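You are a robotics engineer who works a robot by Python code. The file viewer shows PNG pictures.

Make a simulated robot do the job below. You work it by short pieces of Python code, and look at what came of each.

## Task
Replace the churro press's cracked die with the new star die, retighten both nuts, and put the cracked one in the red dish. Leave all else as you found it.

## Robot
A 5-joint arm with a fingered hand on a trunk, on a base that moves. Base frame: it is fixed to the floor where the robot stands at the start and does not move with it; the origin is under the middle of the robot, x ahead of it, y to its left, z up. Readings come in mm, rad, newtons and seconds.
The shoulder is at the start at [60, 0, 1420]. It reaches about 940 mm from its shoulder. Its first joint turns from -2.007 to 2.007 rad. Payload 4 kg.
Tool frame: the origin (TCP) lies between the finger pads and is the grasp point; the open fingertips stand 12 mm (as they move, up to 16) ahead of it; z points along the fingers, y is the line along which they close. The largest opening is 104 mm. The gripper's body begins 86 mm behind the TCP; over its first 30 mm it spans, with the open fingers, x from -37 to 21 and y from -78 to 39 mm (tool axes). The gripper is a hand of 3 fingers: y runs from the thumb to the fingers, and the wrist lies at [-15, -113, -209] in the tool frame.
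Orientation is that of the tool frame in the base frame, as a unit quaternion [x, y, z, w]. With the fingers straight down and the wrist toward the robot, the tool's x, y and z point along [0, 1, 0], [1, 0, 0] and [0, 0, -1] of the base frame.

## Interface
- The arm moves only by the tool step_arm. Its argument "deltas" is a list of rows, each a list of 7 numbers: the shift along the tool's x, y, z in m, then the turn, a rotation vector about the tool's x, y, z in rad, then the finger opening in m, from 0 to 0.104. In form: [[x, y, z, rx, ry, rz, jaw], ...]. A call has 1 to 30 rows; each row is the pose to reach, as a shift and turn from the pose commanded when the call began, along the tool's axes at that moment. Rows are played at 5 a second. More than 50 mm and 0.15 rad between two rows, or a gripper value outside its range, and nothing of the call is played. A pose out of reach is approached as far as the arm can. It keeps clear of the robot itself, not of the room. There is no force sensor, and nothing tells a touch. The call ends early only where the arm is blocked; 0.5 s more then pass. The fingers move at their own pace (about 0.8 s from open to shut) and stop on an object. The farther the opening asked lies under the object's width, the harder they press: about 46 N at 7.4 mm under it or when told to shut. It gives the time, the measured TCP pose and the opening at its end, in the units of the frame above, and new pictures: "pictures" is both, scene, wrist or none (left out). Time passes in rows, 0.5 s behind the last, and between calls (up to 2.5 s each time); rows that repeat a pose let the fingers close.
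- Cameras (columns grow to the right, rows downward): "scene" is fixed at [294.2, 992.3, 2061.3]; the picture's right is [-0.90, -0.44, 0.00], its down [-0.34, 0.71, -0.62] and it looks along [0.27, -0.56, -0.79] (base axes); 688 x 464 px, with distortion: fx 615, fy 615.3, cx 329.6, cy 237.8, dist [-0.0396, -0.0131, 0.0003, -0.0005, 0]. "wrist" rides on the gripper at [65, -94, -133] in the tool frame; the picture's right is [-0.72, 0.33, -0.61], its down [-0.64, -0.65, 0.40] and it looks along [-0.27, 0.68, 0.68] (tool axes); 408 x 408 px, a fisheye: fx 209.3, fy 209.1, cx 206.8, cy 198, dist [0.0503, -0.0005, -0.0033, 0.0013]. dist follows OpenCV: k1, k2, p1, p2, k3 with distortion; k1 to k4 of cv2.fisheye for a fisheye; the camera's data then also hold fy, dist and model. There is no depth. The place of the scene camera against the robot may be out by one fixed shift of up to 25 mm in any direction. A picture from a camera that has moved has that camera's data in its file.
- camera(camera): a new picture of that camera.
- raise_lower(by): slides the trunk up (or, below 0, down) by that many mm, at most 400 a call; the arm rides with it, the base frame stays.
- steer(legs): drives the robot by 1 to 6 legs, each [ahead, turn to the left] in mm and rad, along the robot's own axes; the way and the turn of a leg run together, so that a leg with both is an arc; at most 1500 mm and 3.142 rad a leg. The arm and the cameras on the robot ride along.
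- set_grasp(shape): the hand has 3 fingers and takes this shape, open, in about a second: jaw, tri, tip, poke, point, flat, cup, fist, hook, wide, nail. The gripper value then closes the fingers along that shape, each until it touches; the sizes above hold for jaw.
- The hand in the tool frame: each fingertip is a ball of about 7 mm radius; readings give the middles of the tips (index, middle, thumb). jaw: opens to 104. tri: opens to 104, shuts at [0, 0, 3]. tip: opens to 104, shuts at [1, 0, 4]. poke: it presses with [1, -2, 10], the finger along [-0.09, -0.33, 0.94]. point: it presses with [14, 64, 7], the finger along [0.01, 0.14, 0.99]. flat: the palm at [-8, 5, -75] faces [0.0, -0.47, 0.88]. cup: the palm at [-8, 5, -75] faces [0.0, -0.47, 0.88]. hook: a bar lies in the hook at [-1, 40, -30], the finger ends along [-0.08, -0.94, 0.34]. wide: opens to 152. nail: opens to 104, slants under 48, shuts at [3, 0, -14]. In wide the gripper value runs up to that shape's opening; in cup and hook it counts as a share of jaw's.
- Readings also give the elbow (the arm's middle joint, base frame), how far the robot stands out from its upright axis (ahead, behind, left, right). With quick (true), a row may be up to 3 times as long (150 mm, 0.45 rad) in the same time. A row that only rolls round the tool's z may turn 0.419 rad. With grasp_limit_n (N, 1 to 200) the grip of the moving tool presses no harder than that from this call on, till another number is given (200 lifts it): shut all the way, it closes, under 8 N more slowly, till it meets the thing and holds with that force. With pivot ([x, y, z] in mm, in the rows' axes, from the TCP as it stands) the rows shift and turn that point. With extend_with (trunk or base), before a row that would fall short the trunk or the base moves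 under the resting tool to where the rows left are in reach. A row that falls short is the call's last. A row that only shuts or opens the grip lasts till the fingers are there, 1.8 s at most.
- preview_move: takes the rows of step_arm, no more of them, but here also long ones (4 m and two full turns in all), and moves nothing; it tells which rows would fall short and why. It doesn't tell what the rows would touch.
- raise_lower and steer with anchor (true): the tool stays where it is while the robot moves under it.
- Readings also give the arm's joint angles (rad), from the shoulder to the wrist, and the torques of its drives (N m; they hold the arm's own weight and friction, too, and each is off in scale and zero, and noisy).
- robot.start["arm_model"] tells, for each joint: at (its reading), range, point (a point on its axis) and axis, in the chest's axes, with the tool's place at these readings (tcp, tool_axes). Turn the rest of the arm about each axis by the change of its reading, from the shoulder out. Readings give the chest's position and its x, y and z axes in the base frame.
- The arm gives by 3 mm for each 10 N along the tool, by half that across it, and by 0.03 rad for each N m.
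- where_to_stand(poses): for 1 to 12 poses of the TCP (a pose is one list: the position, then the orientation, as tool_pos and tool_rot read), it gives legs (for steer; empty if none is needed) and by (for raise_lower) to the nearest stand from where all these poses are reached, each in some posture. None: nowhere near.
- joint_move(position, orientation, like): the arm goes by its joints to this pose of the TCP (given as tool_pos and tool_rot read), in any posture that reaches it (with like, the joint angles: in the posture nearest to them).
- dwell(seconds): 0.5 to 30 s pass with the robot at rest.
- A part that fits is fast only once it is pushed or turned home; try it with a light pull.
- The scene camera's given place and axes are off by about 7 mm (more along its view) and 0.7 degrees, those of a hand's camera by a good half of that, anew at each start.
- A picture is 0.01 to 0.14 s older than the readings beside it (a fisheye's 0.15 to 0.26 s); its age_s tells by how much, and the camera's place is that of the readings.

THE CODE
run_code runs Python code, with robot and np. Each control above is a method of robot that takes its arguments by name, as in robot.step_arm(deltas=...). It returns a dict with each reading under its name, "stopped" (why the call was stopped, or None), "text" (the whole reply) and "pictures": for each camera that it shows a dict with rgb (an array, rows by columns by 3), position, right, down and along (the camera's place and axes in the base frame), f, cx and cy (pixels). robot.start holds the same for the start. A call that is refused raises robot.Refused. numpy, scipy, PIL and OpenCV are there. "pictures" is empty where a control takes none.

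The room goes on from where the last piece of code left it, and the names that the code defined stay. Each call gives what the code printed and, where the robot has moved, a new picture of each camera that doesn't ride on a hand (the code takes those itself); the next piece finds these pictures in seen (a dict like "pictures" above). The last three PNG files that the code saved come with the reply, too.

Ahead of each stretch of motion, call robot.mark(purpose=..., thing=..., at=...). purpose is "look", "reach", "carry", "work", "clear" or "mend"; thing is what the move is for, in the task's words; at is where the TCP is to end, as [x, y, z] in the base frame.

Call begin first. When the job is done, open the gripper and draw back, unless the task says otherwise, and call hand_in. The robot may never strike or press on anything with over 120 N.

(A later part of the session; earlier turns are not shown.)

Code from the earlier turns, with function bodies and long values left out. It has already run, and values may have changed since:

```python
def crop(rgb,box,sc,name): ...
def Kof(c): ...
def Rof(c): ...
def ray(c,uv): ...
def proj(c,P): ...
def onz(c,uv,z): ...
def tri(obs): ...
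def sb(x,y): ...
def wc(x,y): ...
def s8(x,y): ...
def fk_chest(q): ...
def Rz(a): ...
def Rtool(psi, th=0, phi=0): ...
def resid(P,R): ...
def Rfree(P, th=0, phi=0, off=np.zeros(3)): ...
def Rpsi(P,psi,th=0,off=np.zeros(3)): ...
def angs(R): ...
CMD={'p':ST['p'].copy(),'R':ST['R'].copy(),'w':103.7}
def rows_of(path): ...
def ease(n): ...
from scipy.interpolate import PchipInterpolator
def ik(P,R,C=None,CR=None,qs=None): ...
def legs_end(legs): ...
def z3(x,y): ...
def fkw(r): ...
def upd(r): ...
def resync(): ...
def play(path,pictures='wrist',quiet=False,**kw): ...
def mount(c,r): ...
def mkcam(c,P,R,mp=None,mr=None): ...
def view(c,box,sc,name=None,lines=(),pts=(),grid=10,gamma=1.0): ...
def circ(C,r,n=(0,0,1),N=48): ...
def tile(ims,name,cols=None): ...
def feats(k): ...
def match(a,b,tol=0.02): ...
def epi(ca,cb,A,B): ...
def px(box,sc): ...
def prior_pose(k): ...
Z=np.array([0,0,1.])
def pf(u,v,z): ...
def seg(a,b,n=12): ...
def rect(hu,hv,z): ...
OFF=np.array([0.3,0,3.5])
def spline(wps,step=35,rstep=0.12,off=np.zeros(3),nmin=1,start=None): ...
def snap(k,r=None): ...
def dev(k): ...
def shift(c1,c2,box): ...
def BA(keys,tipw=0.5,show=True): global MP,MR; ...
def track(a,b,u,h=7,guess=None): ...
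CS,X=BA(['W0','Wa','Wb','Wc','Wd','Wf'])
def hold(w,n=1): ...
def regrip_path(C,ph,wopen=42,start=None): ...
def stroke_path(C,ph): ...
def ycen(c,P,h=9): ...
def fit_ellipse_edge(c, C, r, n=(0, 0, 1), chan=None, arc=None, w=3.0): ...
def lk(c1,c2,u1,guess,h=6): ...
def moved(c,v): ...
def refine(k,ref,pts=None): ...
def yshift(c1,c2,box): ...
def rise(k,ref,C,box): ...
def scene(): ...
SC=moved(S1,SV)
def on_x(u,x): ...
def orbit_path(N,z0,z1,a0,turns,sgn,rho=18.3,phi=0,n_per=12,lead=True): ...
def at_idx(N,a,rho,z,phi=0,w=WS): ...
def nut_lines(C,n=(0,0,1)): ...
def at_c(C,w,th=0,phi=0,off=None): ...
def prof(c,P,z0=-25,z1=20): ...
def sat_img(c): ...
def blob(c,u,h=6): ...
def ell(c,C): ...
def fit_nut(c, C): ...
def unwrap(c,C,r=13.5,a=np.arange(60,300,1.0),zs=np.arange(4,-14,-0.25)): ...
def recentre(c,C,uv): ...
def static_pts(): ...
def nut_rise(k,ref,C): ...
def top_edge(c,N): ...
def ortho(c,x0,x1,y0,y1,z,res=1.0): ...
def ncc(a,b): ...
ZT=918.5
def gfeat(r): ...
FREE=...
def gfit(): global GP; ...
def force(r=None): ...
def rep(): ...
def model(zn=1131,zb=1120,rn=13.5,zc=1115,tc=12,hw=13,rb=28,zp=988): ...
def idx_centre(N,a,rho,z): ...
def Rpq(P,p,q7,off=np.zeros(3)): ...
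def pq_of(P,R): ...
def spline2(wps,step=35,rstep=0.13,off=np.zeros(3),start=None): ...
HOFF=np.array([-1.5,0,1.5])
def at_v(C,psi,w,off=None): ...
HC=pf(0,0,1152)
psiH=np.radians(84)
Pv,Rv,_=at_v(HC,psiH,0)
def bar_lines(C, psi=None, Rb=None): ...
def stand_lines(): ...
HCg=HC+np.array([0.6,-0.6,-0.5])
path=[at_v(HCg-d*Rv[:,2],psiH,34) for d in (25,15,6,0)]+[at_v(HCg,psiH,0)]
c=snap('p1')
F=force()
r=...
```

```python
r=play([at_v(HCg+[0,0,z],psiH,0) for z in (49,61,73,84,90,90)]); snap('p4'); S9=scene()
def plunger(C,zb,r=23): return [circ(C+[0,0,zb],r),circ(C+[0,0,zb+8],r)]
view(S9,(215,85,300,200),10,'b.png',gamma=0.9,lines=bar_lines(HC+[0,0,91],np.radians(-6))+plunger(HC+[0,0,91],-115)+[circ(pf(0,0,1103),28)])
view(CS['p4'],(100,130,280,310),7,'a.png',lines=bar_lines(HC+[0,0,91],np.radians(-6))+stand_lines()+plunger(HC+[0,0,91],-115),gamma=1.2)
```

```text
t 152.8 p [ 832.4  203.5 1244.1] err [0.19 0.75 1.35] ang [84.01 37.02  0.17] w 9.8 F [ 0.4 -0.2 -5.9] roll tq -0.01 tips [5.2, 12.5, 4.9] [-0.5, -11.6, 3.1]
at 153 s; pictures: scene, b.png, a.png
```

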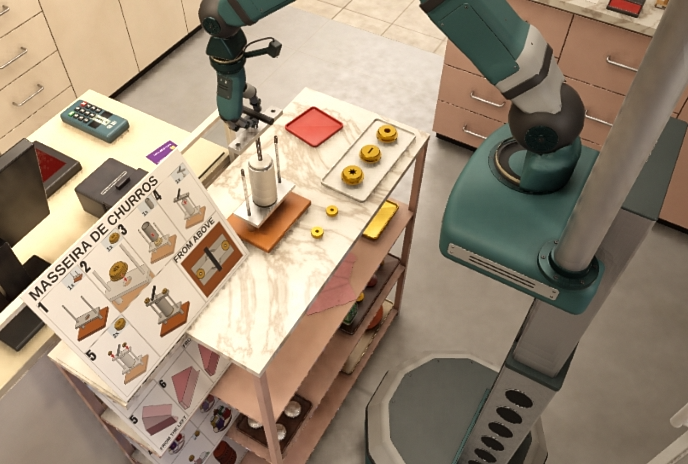

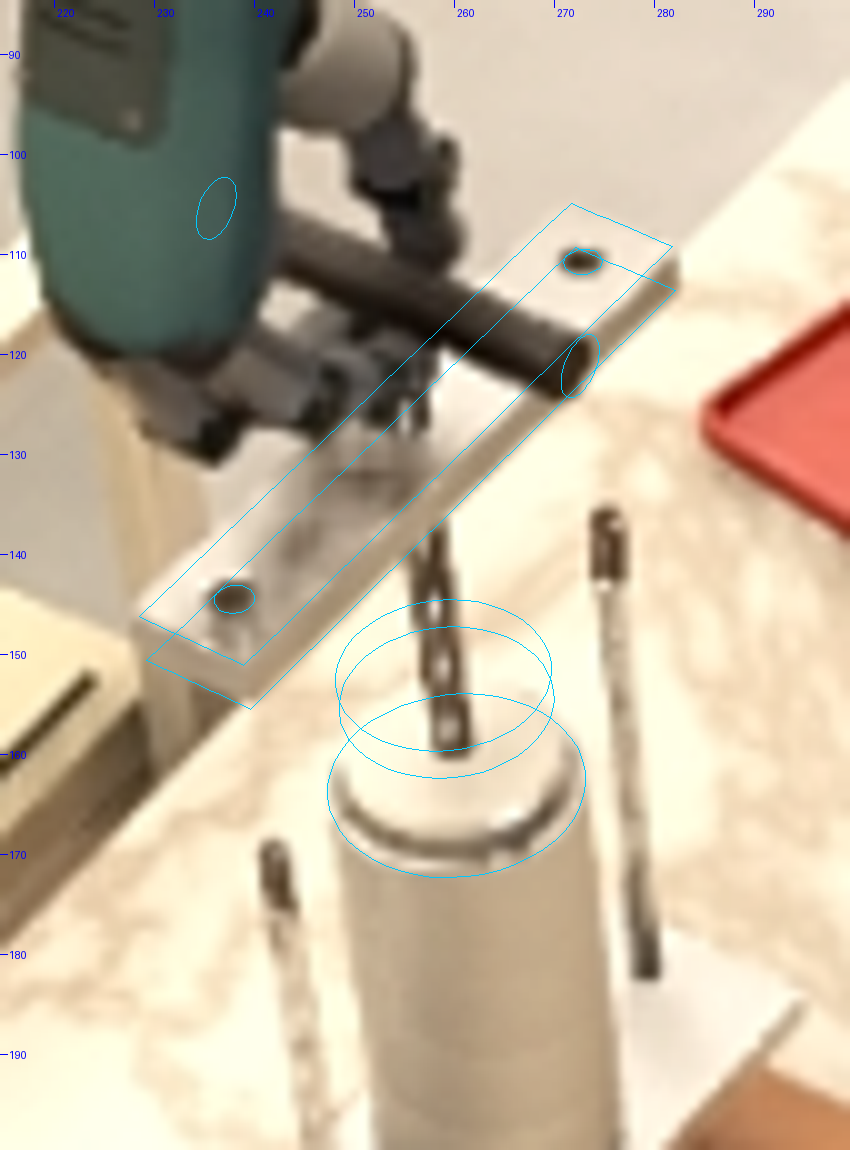

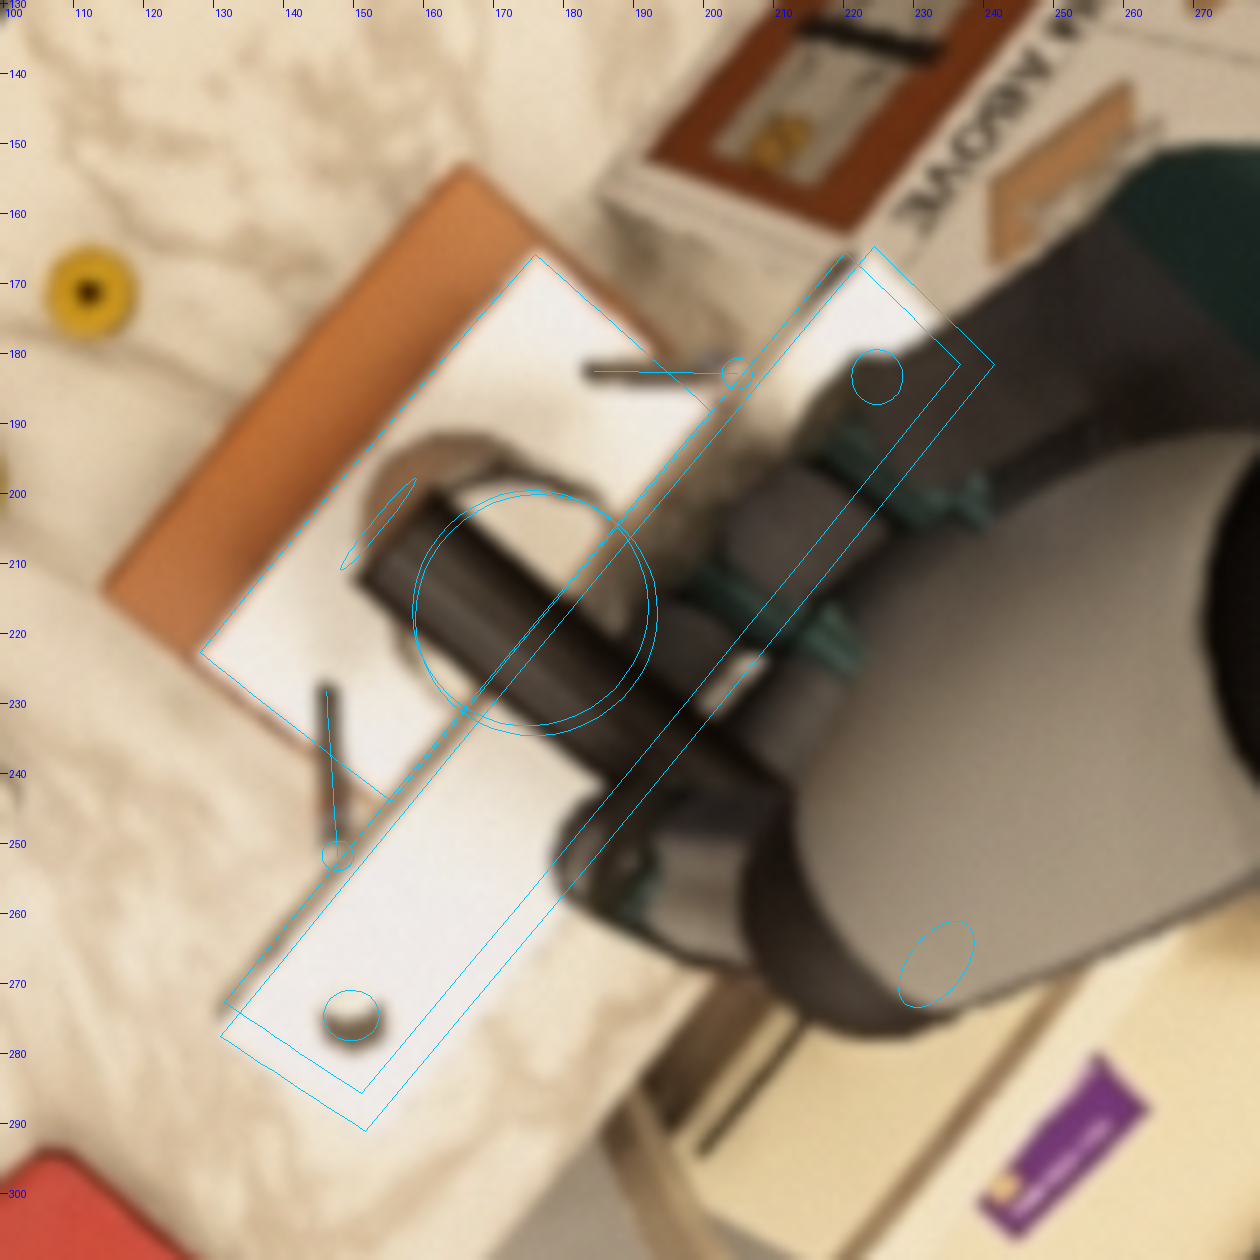

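```python
def vpath(wps,step=25,start=None,w=0):
    # wps: (P,psi) with the wrist upright
    st=(CMD['p']+CMD['R']@HOFF,angs(CMD['R'])[0]) if start is None else start
    Vv=np.array([[*a,b] for a,b in [st]+list(wps)],float); u=np.r_[0,np.cumsum([max(np.linalg.norm(Vv[i+1,:3]-Vv[i,:3])/step,abs(Vv[i+1,3]-Vv[i,3])/0.1,1e-3) for i in range(len(Vv)-1)])]
    f=PchipInterpolator(u,Vv); n=int(np.ceil(u[-1])); t=np.arange(1,n+1)/n; t=0.25*t+0.75*t*t*(3-2*t)
    return [at_v(f(min(x,u[-1]))[:3],f(min(x,u[-1]))[3],w) for x in t*u[-1]]
PB=np.array([735,450,ZT+137])
robot.mark(purpose='carry',thing='crossbar with plunger',at=[float(x) for x in PB])
path=vpath([(HCg+[-3,0,106],psiH),(HCg+[-45,8,110],psiH),((748,270,1240),psiH),((736,400,1150),psiH),(PB+[0,0,16],psiH)],step=24)
pv=robot.preview_move(deltas=rows_of(path)); print(len(path),pv['text'])
if 'every row' in pv['text']:
    r=play(path+[path[-1]]); snap('p5'); S10=scene(); Cn=PB+[-0.6,0.6,17.5]
    u=proj(S10,Cn+[0,0,-70]).astype(int)
    view(S10,(u[0]-45,u[1]-55,u[0]+45,u[1]+55),10,'b.png',gamma=1.3,lines=bar_lines(Cn,np.radians(-6))+plunger(Cn,-137,24))
    view(CS['p5'],(100,130,280,310),7,'a.png',lines=bar_lines(Cn,np.radians(-6))+plunger(Cn,-137,24),gamma=1.2)
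```

```text
17 every row is in reach
fingertips at the last pose, as now bent (base frame): [[729.0, 459.0, 1064.0], [746.0, 458.0, 1064.0], [733.0, 440.0, 1079.0]]
t 156.6 p [ 733.6  453.  1072.5] err [ 0.07  1.24 -0.21] ang [83.88 36.91  0.13] w 9.8 F [-0.1  0.4 -5.4] roll tq -0.04 tips [5.0, 12.0, 4.0] [0.9, -11.7, 1.9]
at 157 s; pictures: scene, b.png, a.png
```

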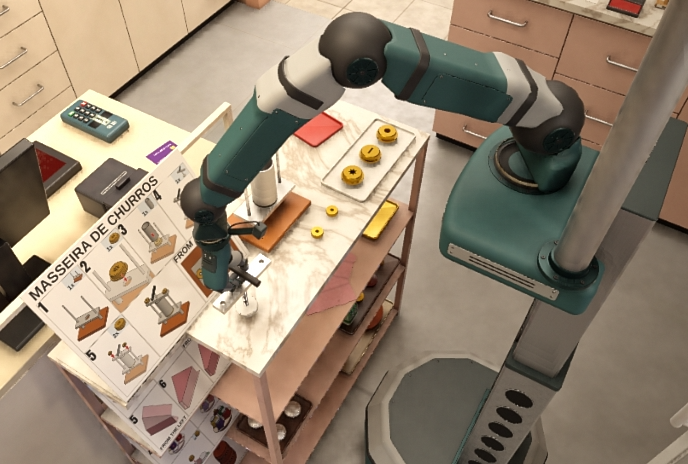

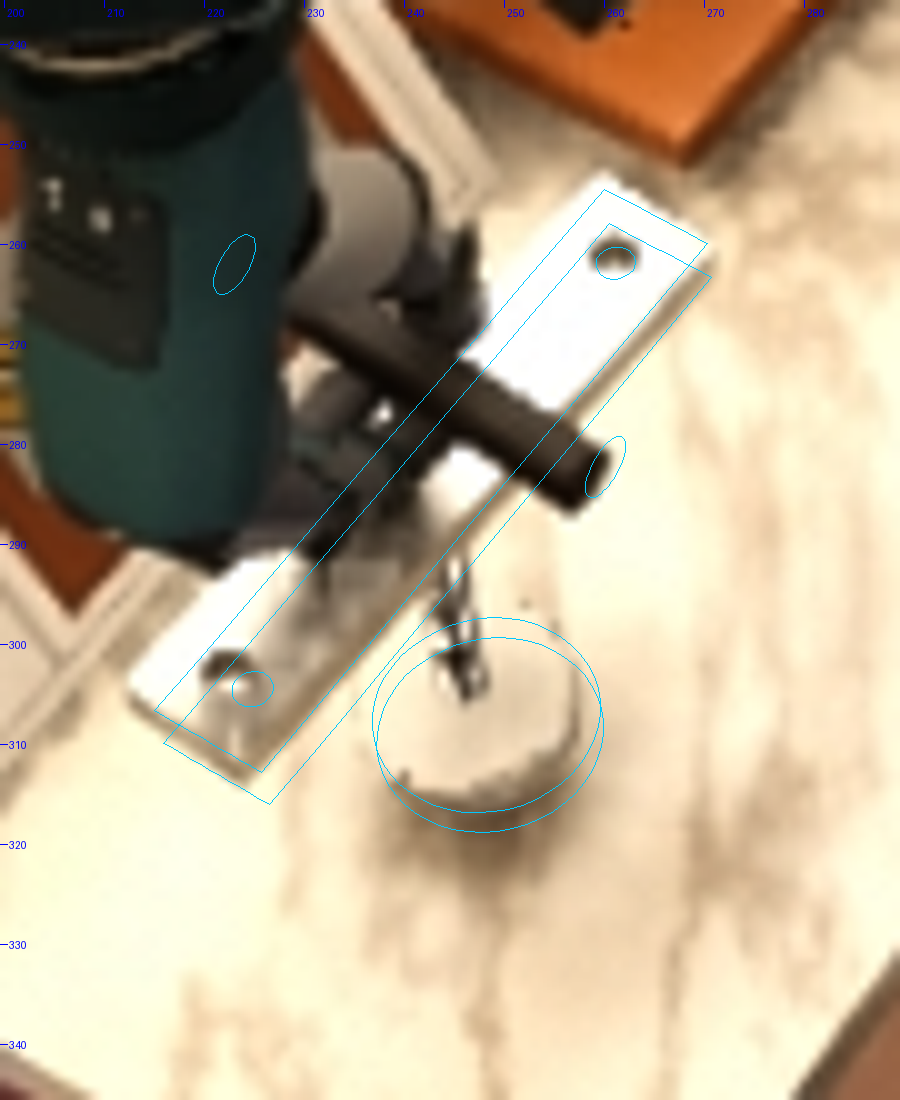

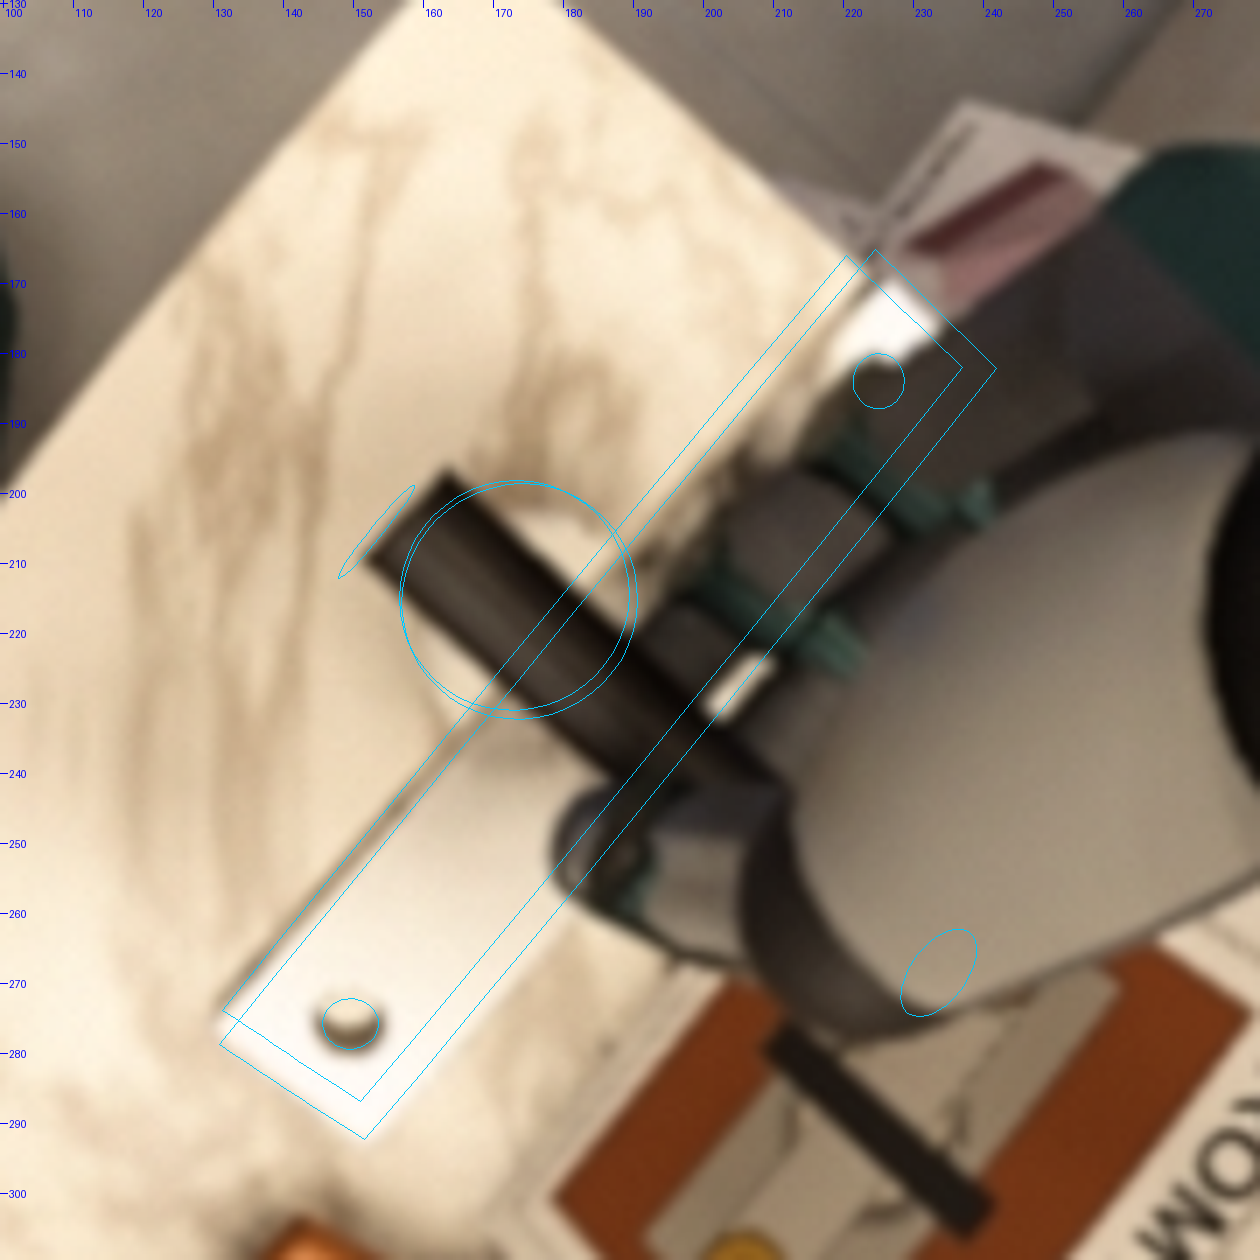

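```python
r=play([at_v(PB+[0,0,z],psiH,0) for z in (10,5,1.5,-0.5)]); dz=-0.5
while force()[2]<-2.5 and dz>-8:
    dz-=2; r=play([at_v(PB+[0,0,dz],psiH,0)])
snap('p6'); print(dz); Cn=PB+[-0.6,0.6,dz+1.5]
view(CS['p6'],(100,130,280,310),7,'a.png',lines=bar_lines(Cn,np.radians(-6))+plunger(Cn,-137,24),gamma=1.2)
```

```text
t 157.8 p [ 733.4  452.2 1059.2] err [0.53 1.26 3.26] ang [83.83 36.91 -0.  ] w 9.0 F [0.4 0.7 3.3] roll tq -0.05 tips [4.3, 8.7, 4.5] [-0.2, -13.8, 2.7]
-0.5
at 158 s; pictures: scene, a.png
```

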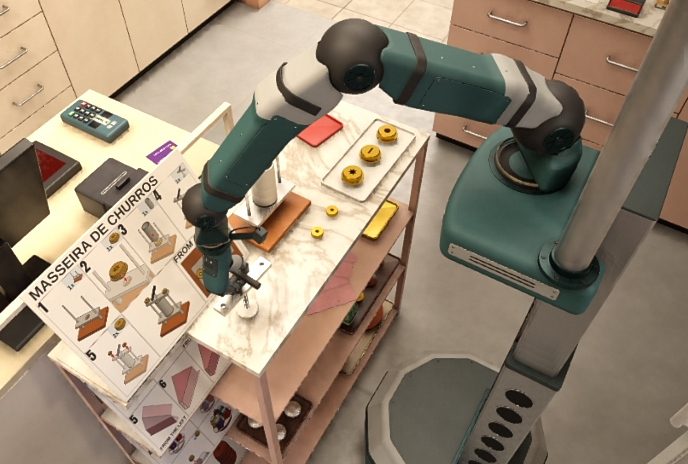

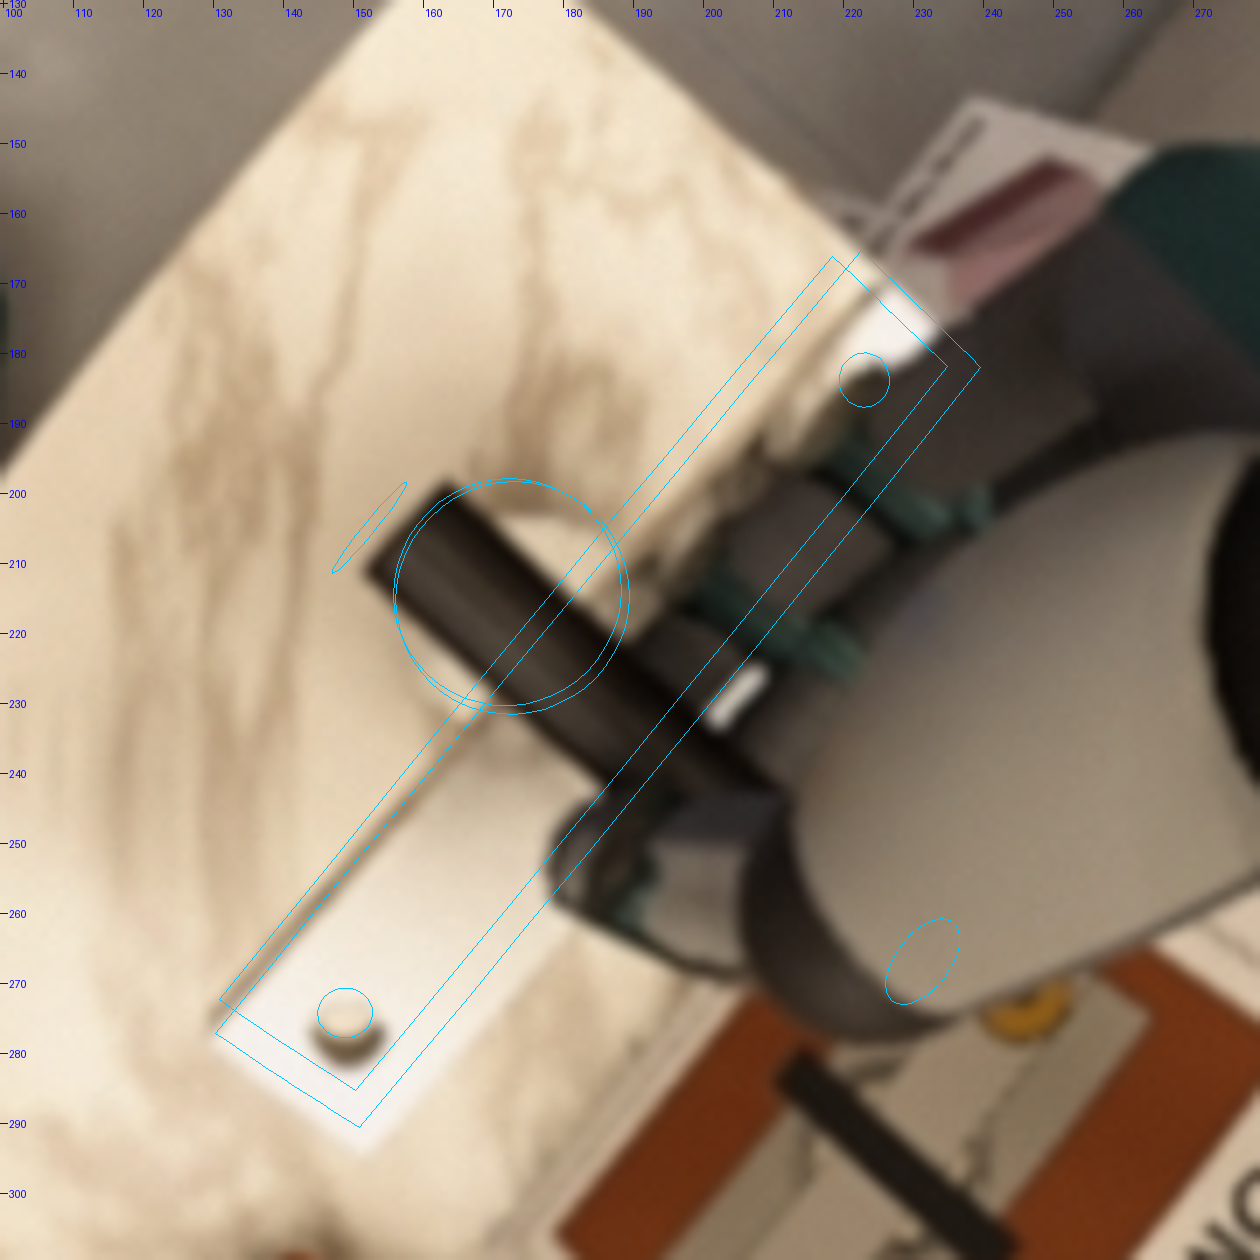

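```python
robot.mark(purpose='clear',thing='crossbar with plunger',at=[740,470,1110])
PB2=PB+[4.5,-1.5,1.0]
path=[at_v(PB2,psiH,0),at_v(PB2,psiH,36)]+[at_v(PB2-d*Rv[:,2],psiH,38) for d in (6,17,32)]
r=play(path+[path[-1]]); snap('p7')
view(CS['p7'],(100,130,280,310),7,'a.png',lines=bar_lines(PB2+[0,0,1],np.radians(-6))+plunger(PB2+[0,0,1],-138,24),gamma=1.2)
PD=pq_of(*at_c(pf(0,0,1150),0)[:2]); print(PD)
robot.mark(purpose='reach',thing='barrel',at=[float(x) for x in pf(0,0,1090)])
p0_,q0_=pq_of(CMD['p'],CMD['R'])
path=spline2([((738,450,1135),p0_-0.08,q0_+0.1,48),((765,310,1195),PD[0]+0.25,-0.3,70),(pf(0,-12,1185)+[0,8,0],PD[0]+0.04,-0.03,80),(pf(0,0,1150),PD[0],PD[1],82)],off=OFF)
r=play(path+[path[-1]]); c=snap('q0'); FREE.append(r)
view(c,(100,150,280,330),7,'b.png',lines=[circ(pf(0,0,1103),28),circ(pf(0,0,1103),25),circ(pf(0,0,991),28)]+stand_lines(),gamma=1.0)
```

```text
t 160.2 p [ 740.5  468.8 1084.1] err [0.23 0.14 1.41] ang [83.83 37.01 -0.01] w 39.0 F [-0.5  0.4  0.5] roll tq -0.02 tips [6.1, 26.1, 4.2] [0.5, -26.8, 2.7]
(np.float64(2.495567042726169), np.float64(0.0015166093693743242))
t 164.5 p [ 831.5  201.3 1154.7] err [-0.87  0.    1.04] ang [ 0.49 -0.16  0.32] w 78.8 F [ 0.6  1.6 -0.7] roll tq 0.06 tips [6.0, 47.4, 4.1] [0.0, -49.8, 3.0]
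at 165 s; pictures: scene, a.png, b.png
```

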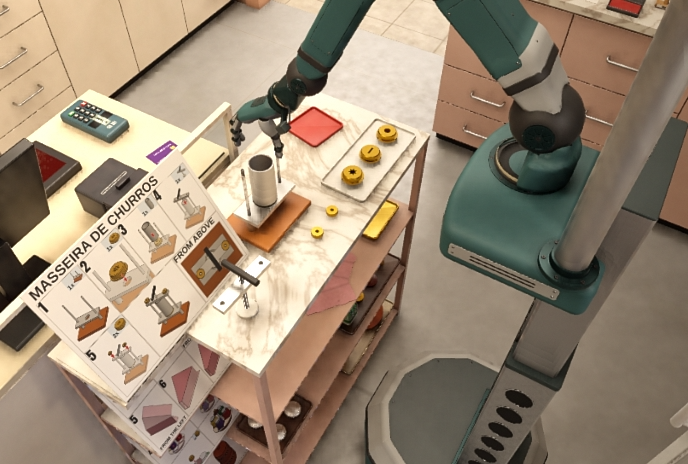

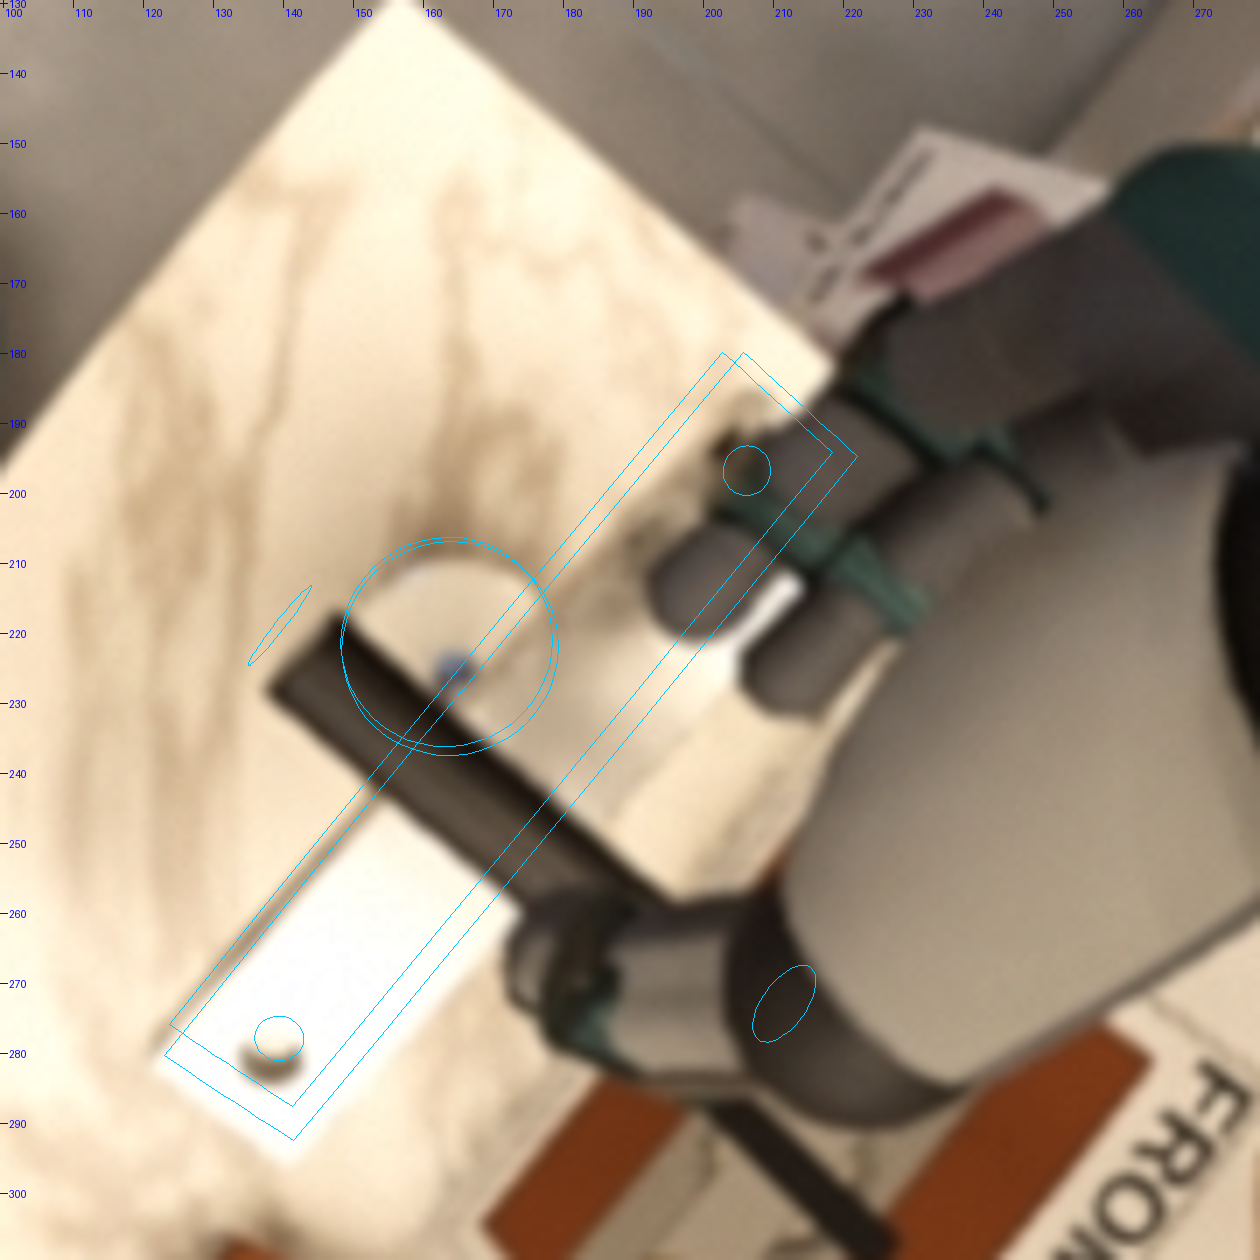

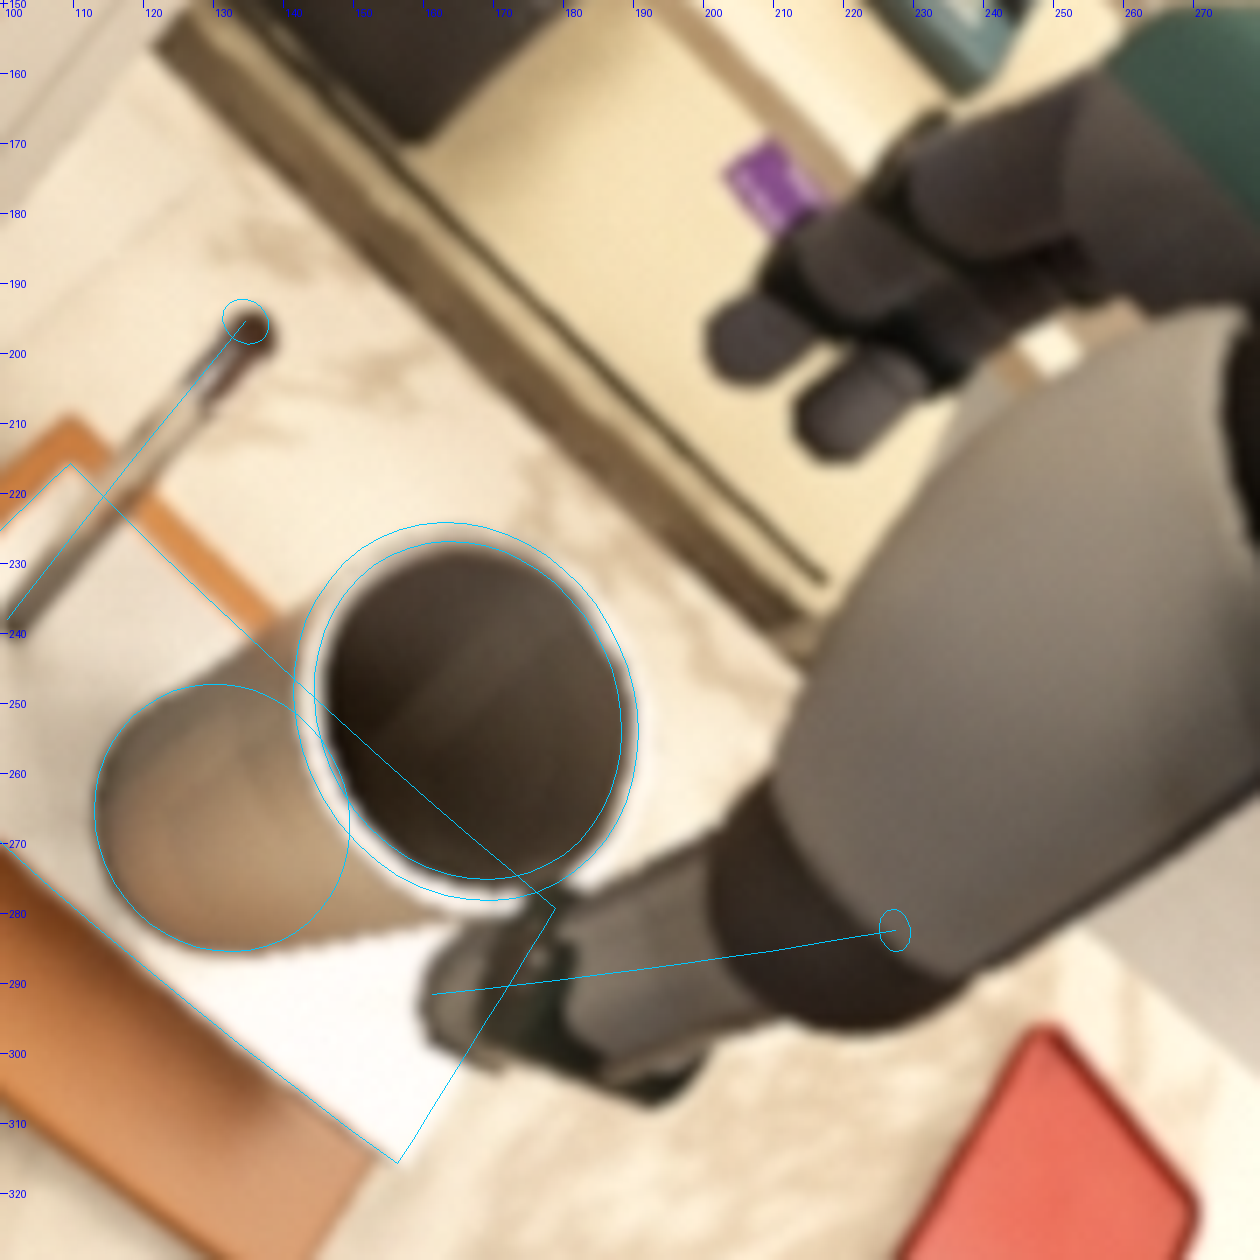

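```python
BOFF=np.array([-1.25,-0.5,3.5])
BC=pf(0,0,1085)+[0,-0.7,0]
def at_b(C,w): return at_c(C,w,0,0,BOFF)
path=spline([(BC,0,0,76)],off=BOFF,step=17)+[at_b(BC,0)]
r=play(path,grasp_limit_n=18); snap('q1'); print(r['fingertips'])
robot.mark(purpose='carry',thing='barrel',at=[705,295,1016])
r=play([at_b(BC+[0,0,z],0) for z in (3,9,17,25,31,31)]); c=snap('q2')
tile([view(CS[k],(110,170,270,330),4,lines=[circ(pf(0,0,1103+dz),28),circ(pf(0,0,991+dz),28)]+stand_lines()) for k,dz in (('q1',0),('q2',31))],'a.png')
view(scene(),(225,110,300,230),9,'b.png',gamma=0.9)
```

```text
t 167.0 p [ 832.4  204.2 1089. ] err [-0.39  1.42  0.98] ang [ 0.49 -0.    0.32] w 53.4 F [ 2.   0.4 -1.2] roll tq 0.04 tips [6.1, 32.4, 3.9] [0.0, -36.8, 3.1]
[[6.1, 32.4, 3.9], [-10.9, 31.7, 4.2], [0.0, -36.8, 3.1]]
t 168.4 p [ 833.5  202.8 1120.1] err [ 0.13 -0.1   1.08] ang [ 0.49 -0.08  0.24] w 48.0 F [-1.5 -0.1 -3.7] roll tq 0.07 tips [6.0, 30.7, 4.3] [0.0, -33.0, 2.8]
at 168 s; pictures: scene, a.png, b.png
```

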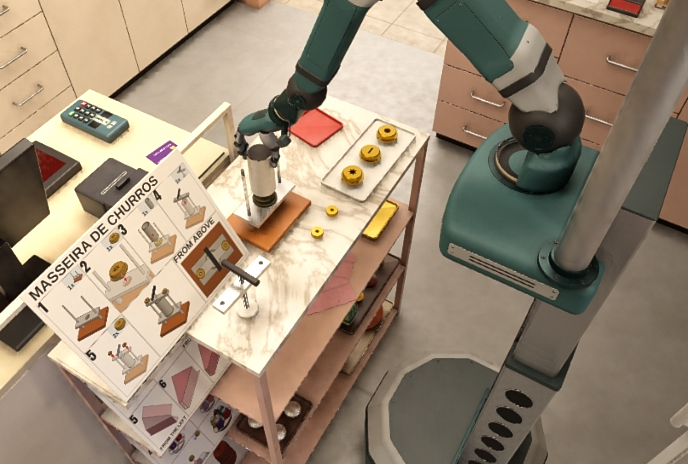

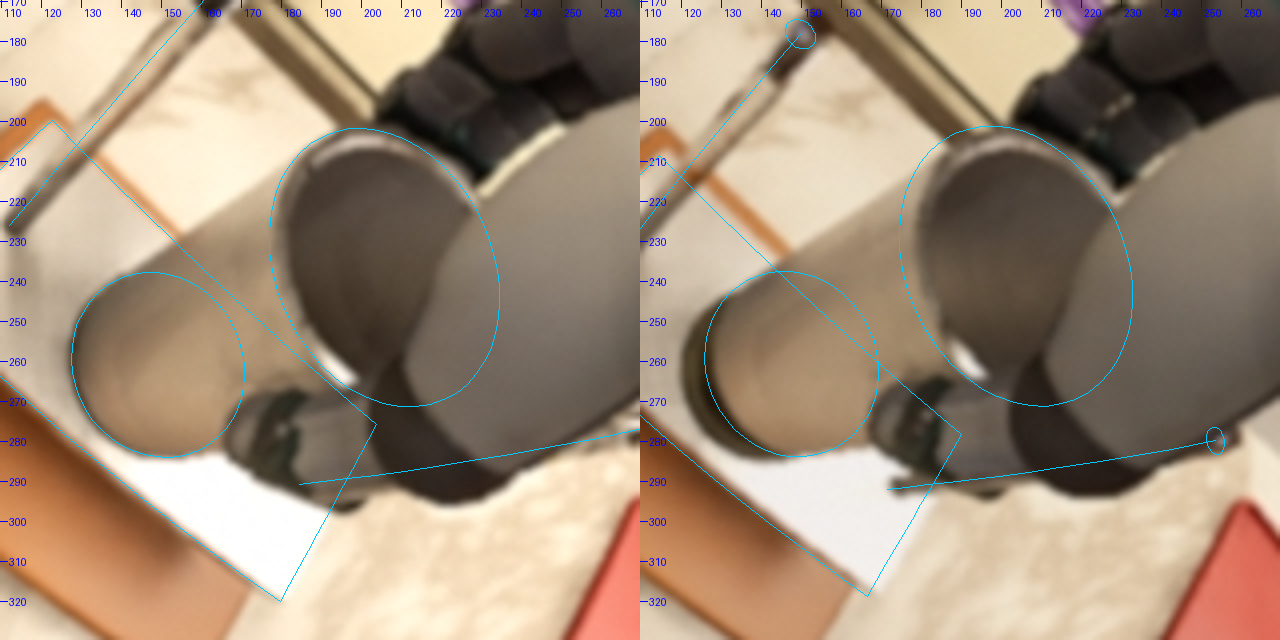

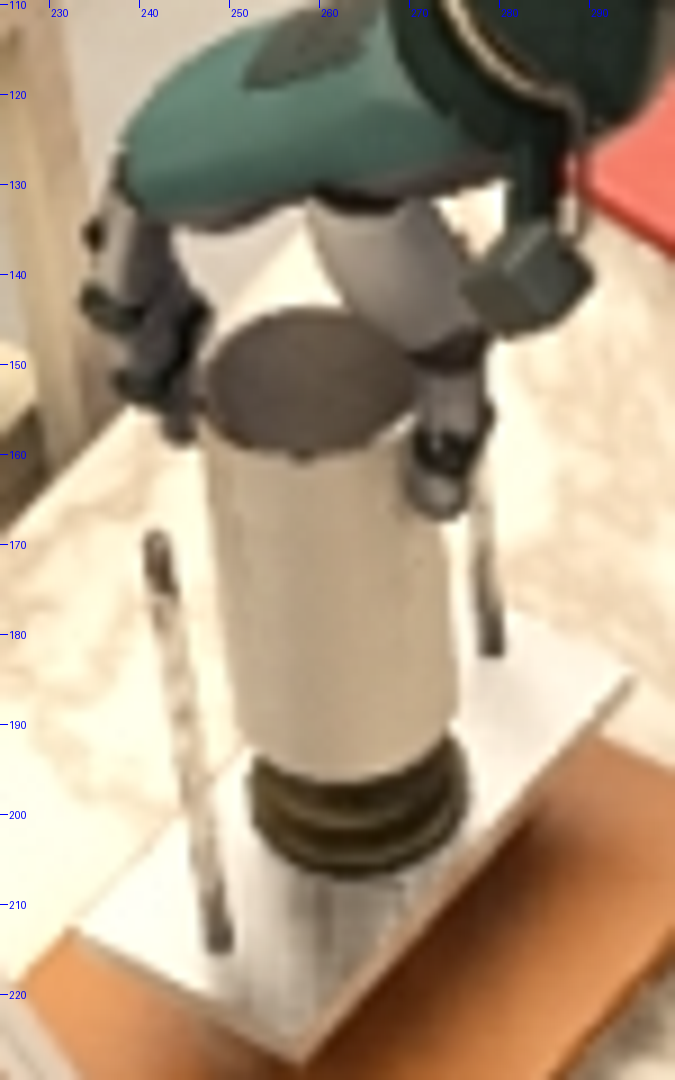

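```python
PBa=np.array([705,292,1011.5])
path=spline([(BC+[-30,3,36],0,0,0),((755,218,1118),0,0,0),((712,278,1075),0,0,0),(PBa+[0,0,12],0,0,0)],off=BOFF,step=24)
path+=[at_b(PBa+[0,0,z],0) for z in (5,1.5,0)]
r=play(path); dz=0
while force()[2]<-0.8 and dz>-6:
    dz-=2; r=play([at_b(PBa+[0,0,dz],0)])
snap('q3'); print(dz)
tile([view(CS[k],(110,170,270,330),4) for k in ('q2','q3')],'a.png')
view(CS['q3'],(0,0,408,408),3,'b.png')
```

```text
t 171.2 p [ 704.8  293.3 1017. ] err [-0.12  0.09  1.77] ang [13.49 -0.09  0.07] w 47.6 F [-1.   0.8 -4.3] roll tq -0.01 tips [6.0, 30.7, 4.3] [-1.3, -34.5, 2.6]
t 171.8 p [ 706.7  294.5 1013.8] err [0.87 0.71 1.41] ang [13.49 -0.18  0.14] w 47.6 F [ 1.   0.7 -7.4] roll tq 0.05 tips [6.0, 30.7, 4.3] [-0.3, -33.7, 2.7]
t 172.3 p [ 705.2  292.9 1014.6] err [-0.15 -0.16  3.25] ang [13.49 -0.25  0.05] w 47.5 F [-2.2  1.4  1.1] roll tq -0.02 tips [6.0, 30.7, 4.3] [1.3, -33.3, 3.8]
-4
at 172 s; pictures: scene, a.png, b.png
```

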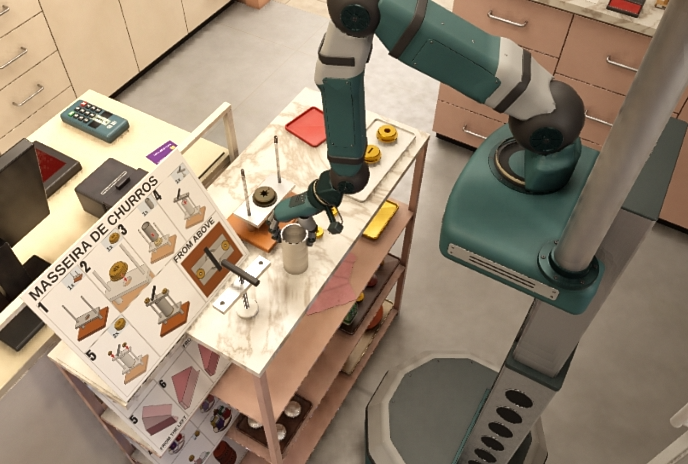

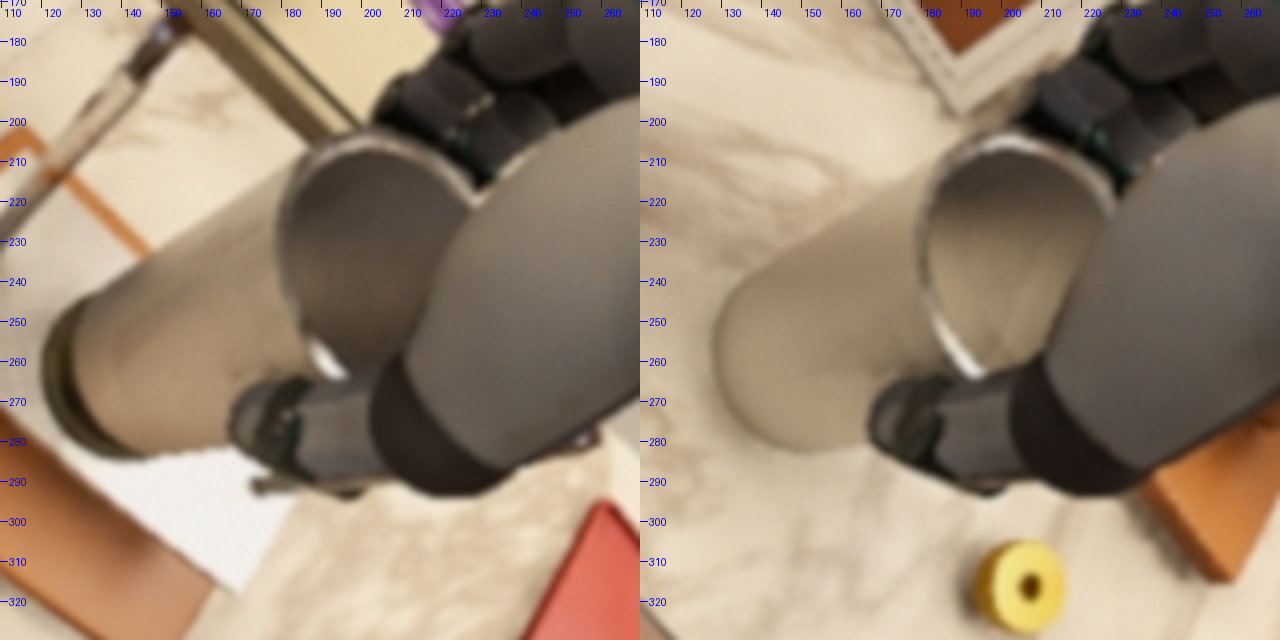

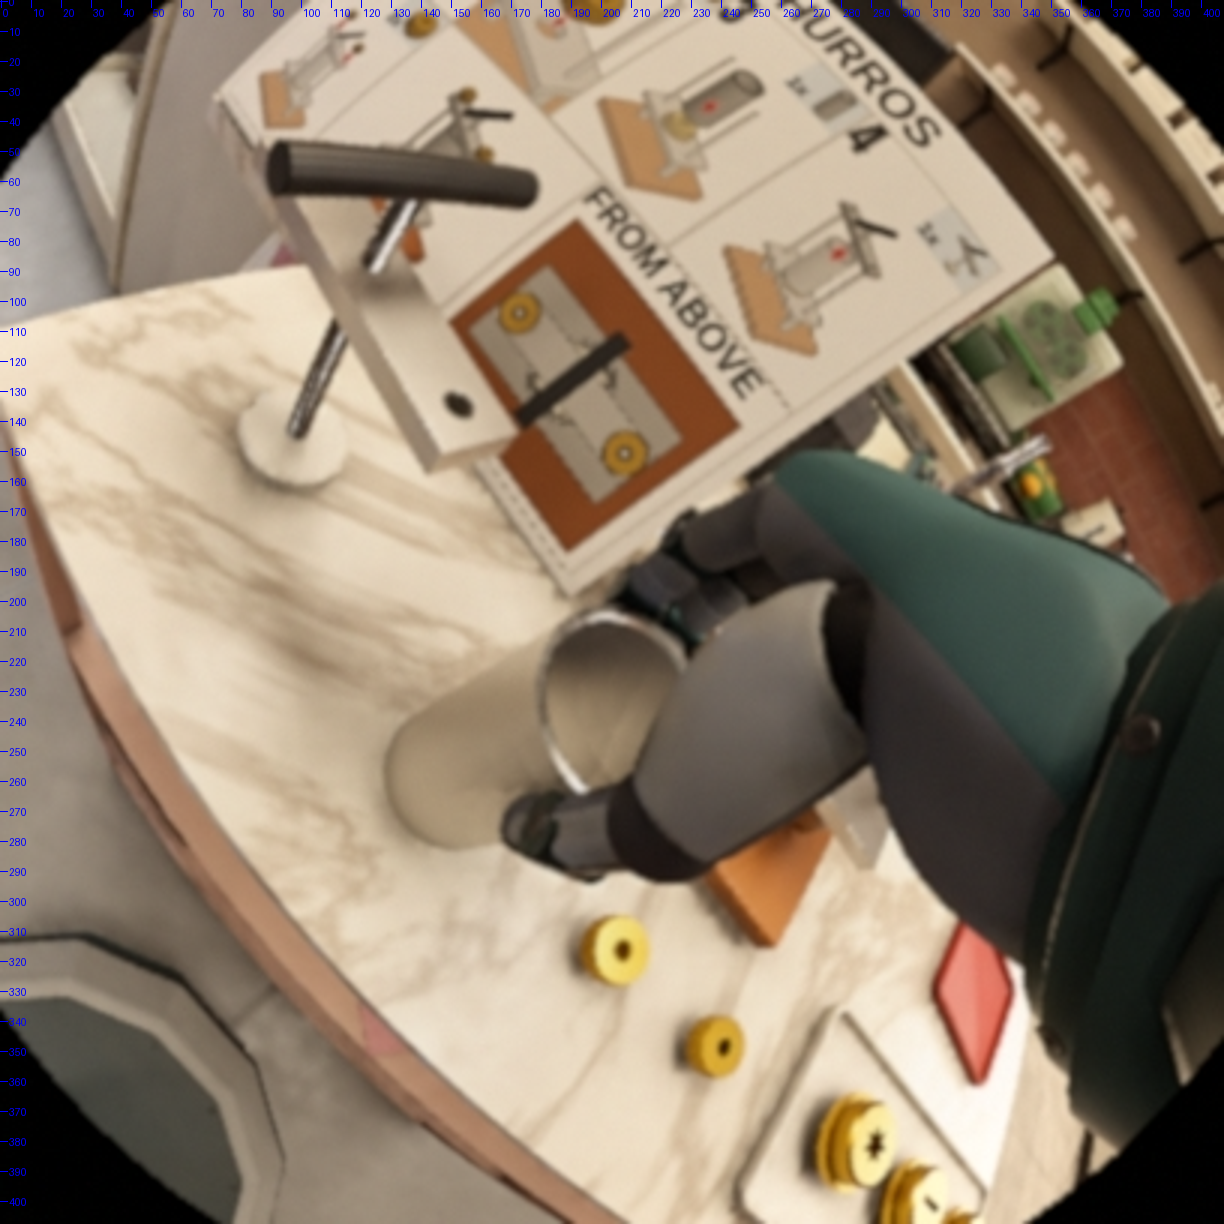

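```python
PBa=PBa+[0,0,-2.5]
robot.mark(purpose='clear',thing='barrel',at=[705,292,1055])
r=play([at_b(PBa,74),at_b(PBa+[0,0,14],76)],pictures=None)
robot.mark(purpose='reach',thing='cracked die',at=[float(x) for x in pf(0,0,1000)])
path=spline([(PBa+[2,-4,42],0,0,78),((735,225,1068),0,0,76),((790,203,1062),0,0,74),(pf(0,0,1036),0,0,72)],off=BOFF,step=30)
r=play(path+[path[-1]]); c=snap('r0'); FREE.append(r)
def die_lines(C,zt=0,rb=23,hb=14,rf=28,hf=4): C=np.array(C,float); return [circ(C,rb),circ(C-hb*Z,rb),circ(C-hb*Z,rf),circ(C-(hb+hf)*Z,rf)]
view(c,(110,170,250,310),9,'a.png',lines=die_lines(pf(0,0,1006))+stand_lines(),gamma=0.7)
S11=scene(); tile([view(S11,(245,175,285,215),15,gamma=0.7,lines=die_lines(pf(0,0,1006))),view(SC,(333,155,373,195),15,gamma=0.9,lines=die_lines(X['star']))],'b.png')
```

```text
t 173.1 p [ 705.1  295.  1027.6] err [0.42 1.05 1.47] ang [13.49 -0.25  0.05] w 71.1 F [ 0.6  1.  -1. ] roll tq -0.06 tips [7.2, 42.2, 3.9] [1.2, -43.5, 2.8]
t 175.1 p [ 831.1  202.9 1039.4] err [-1.71  0.49  0.65] ang [ 0.97 -0.16  0.16] w 74.2 F [-0.  -0.1 -0.1] roll tq -0.02 tips [5.6, 43.5, 4.1] [-0.2, -43.5, 3.2]
at 175 s; pictures: scene, a.png, b.png
```

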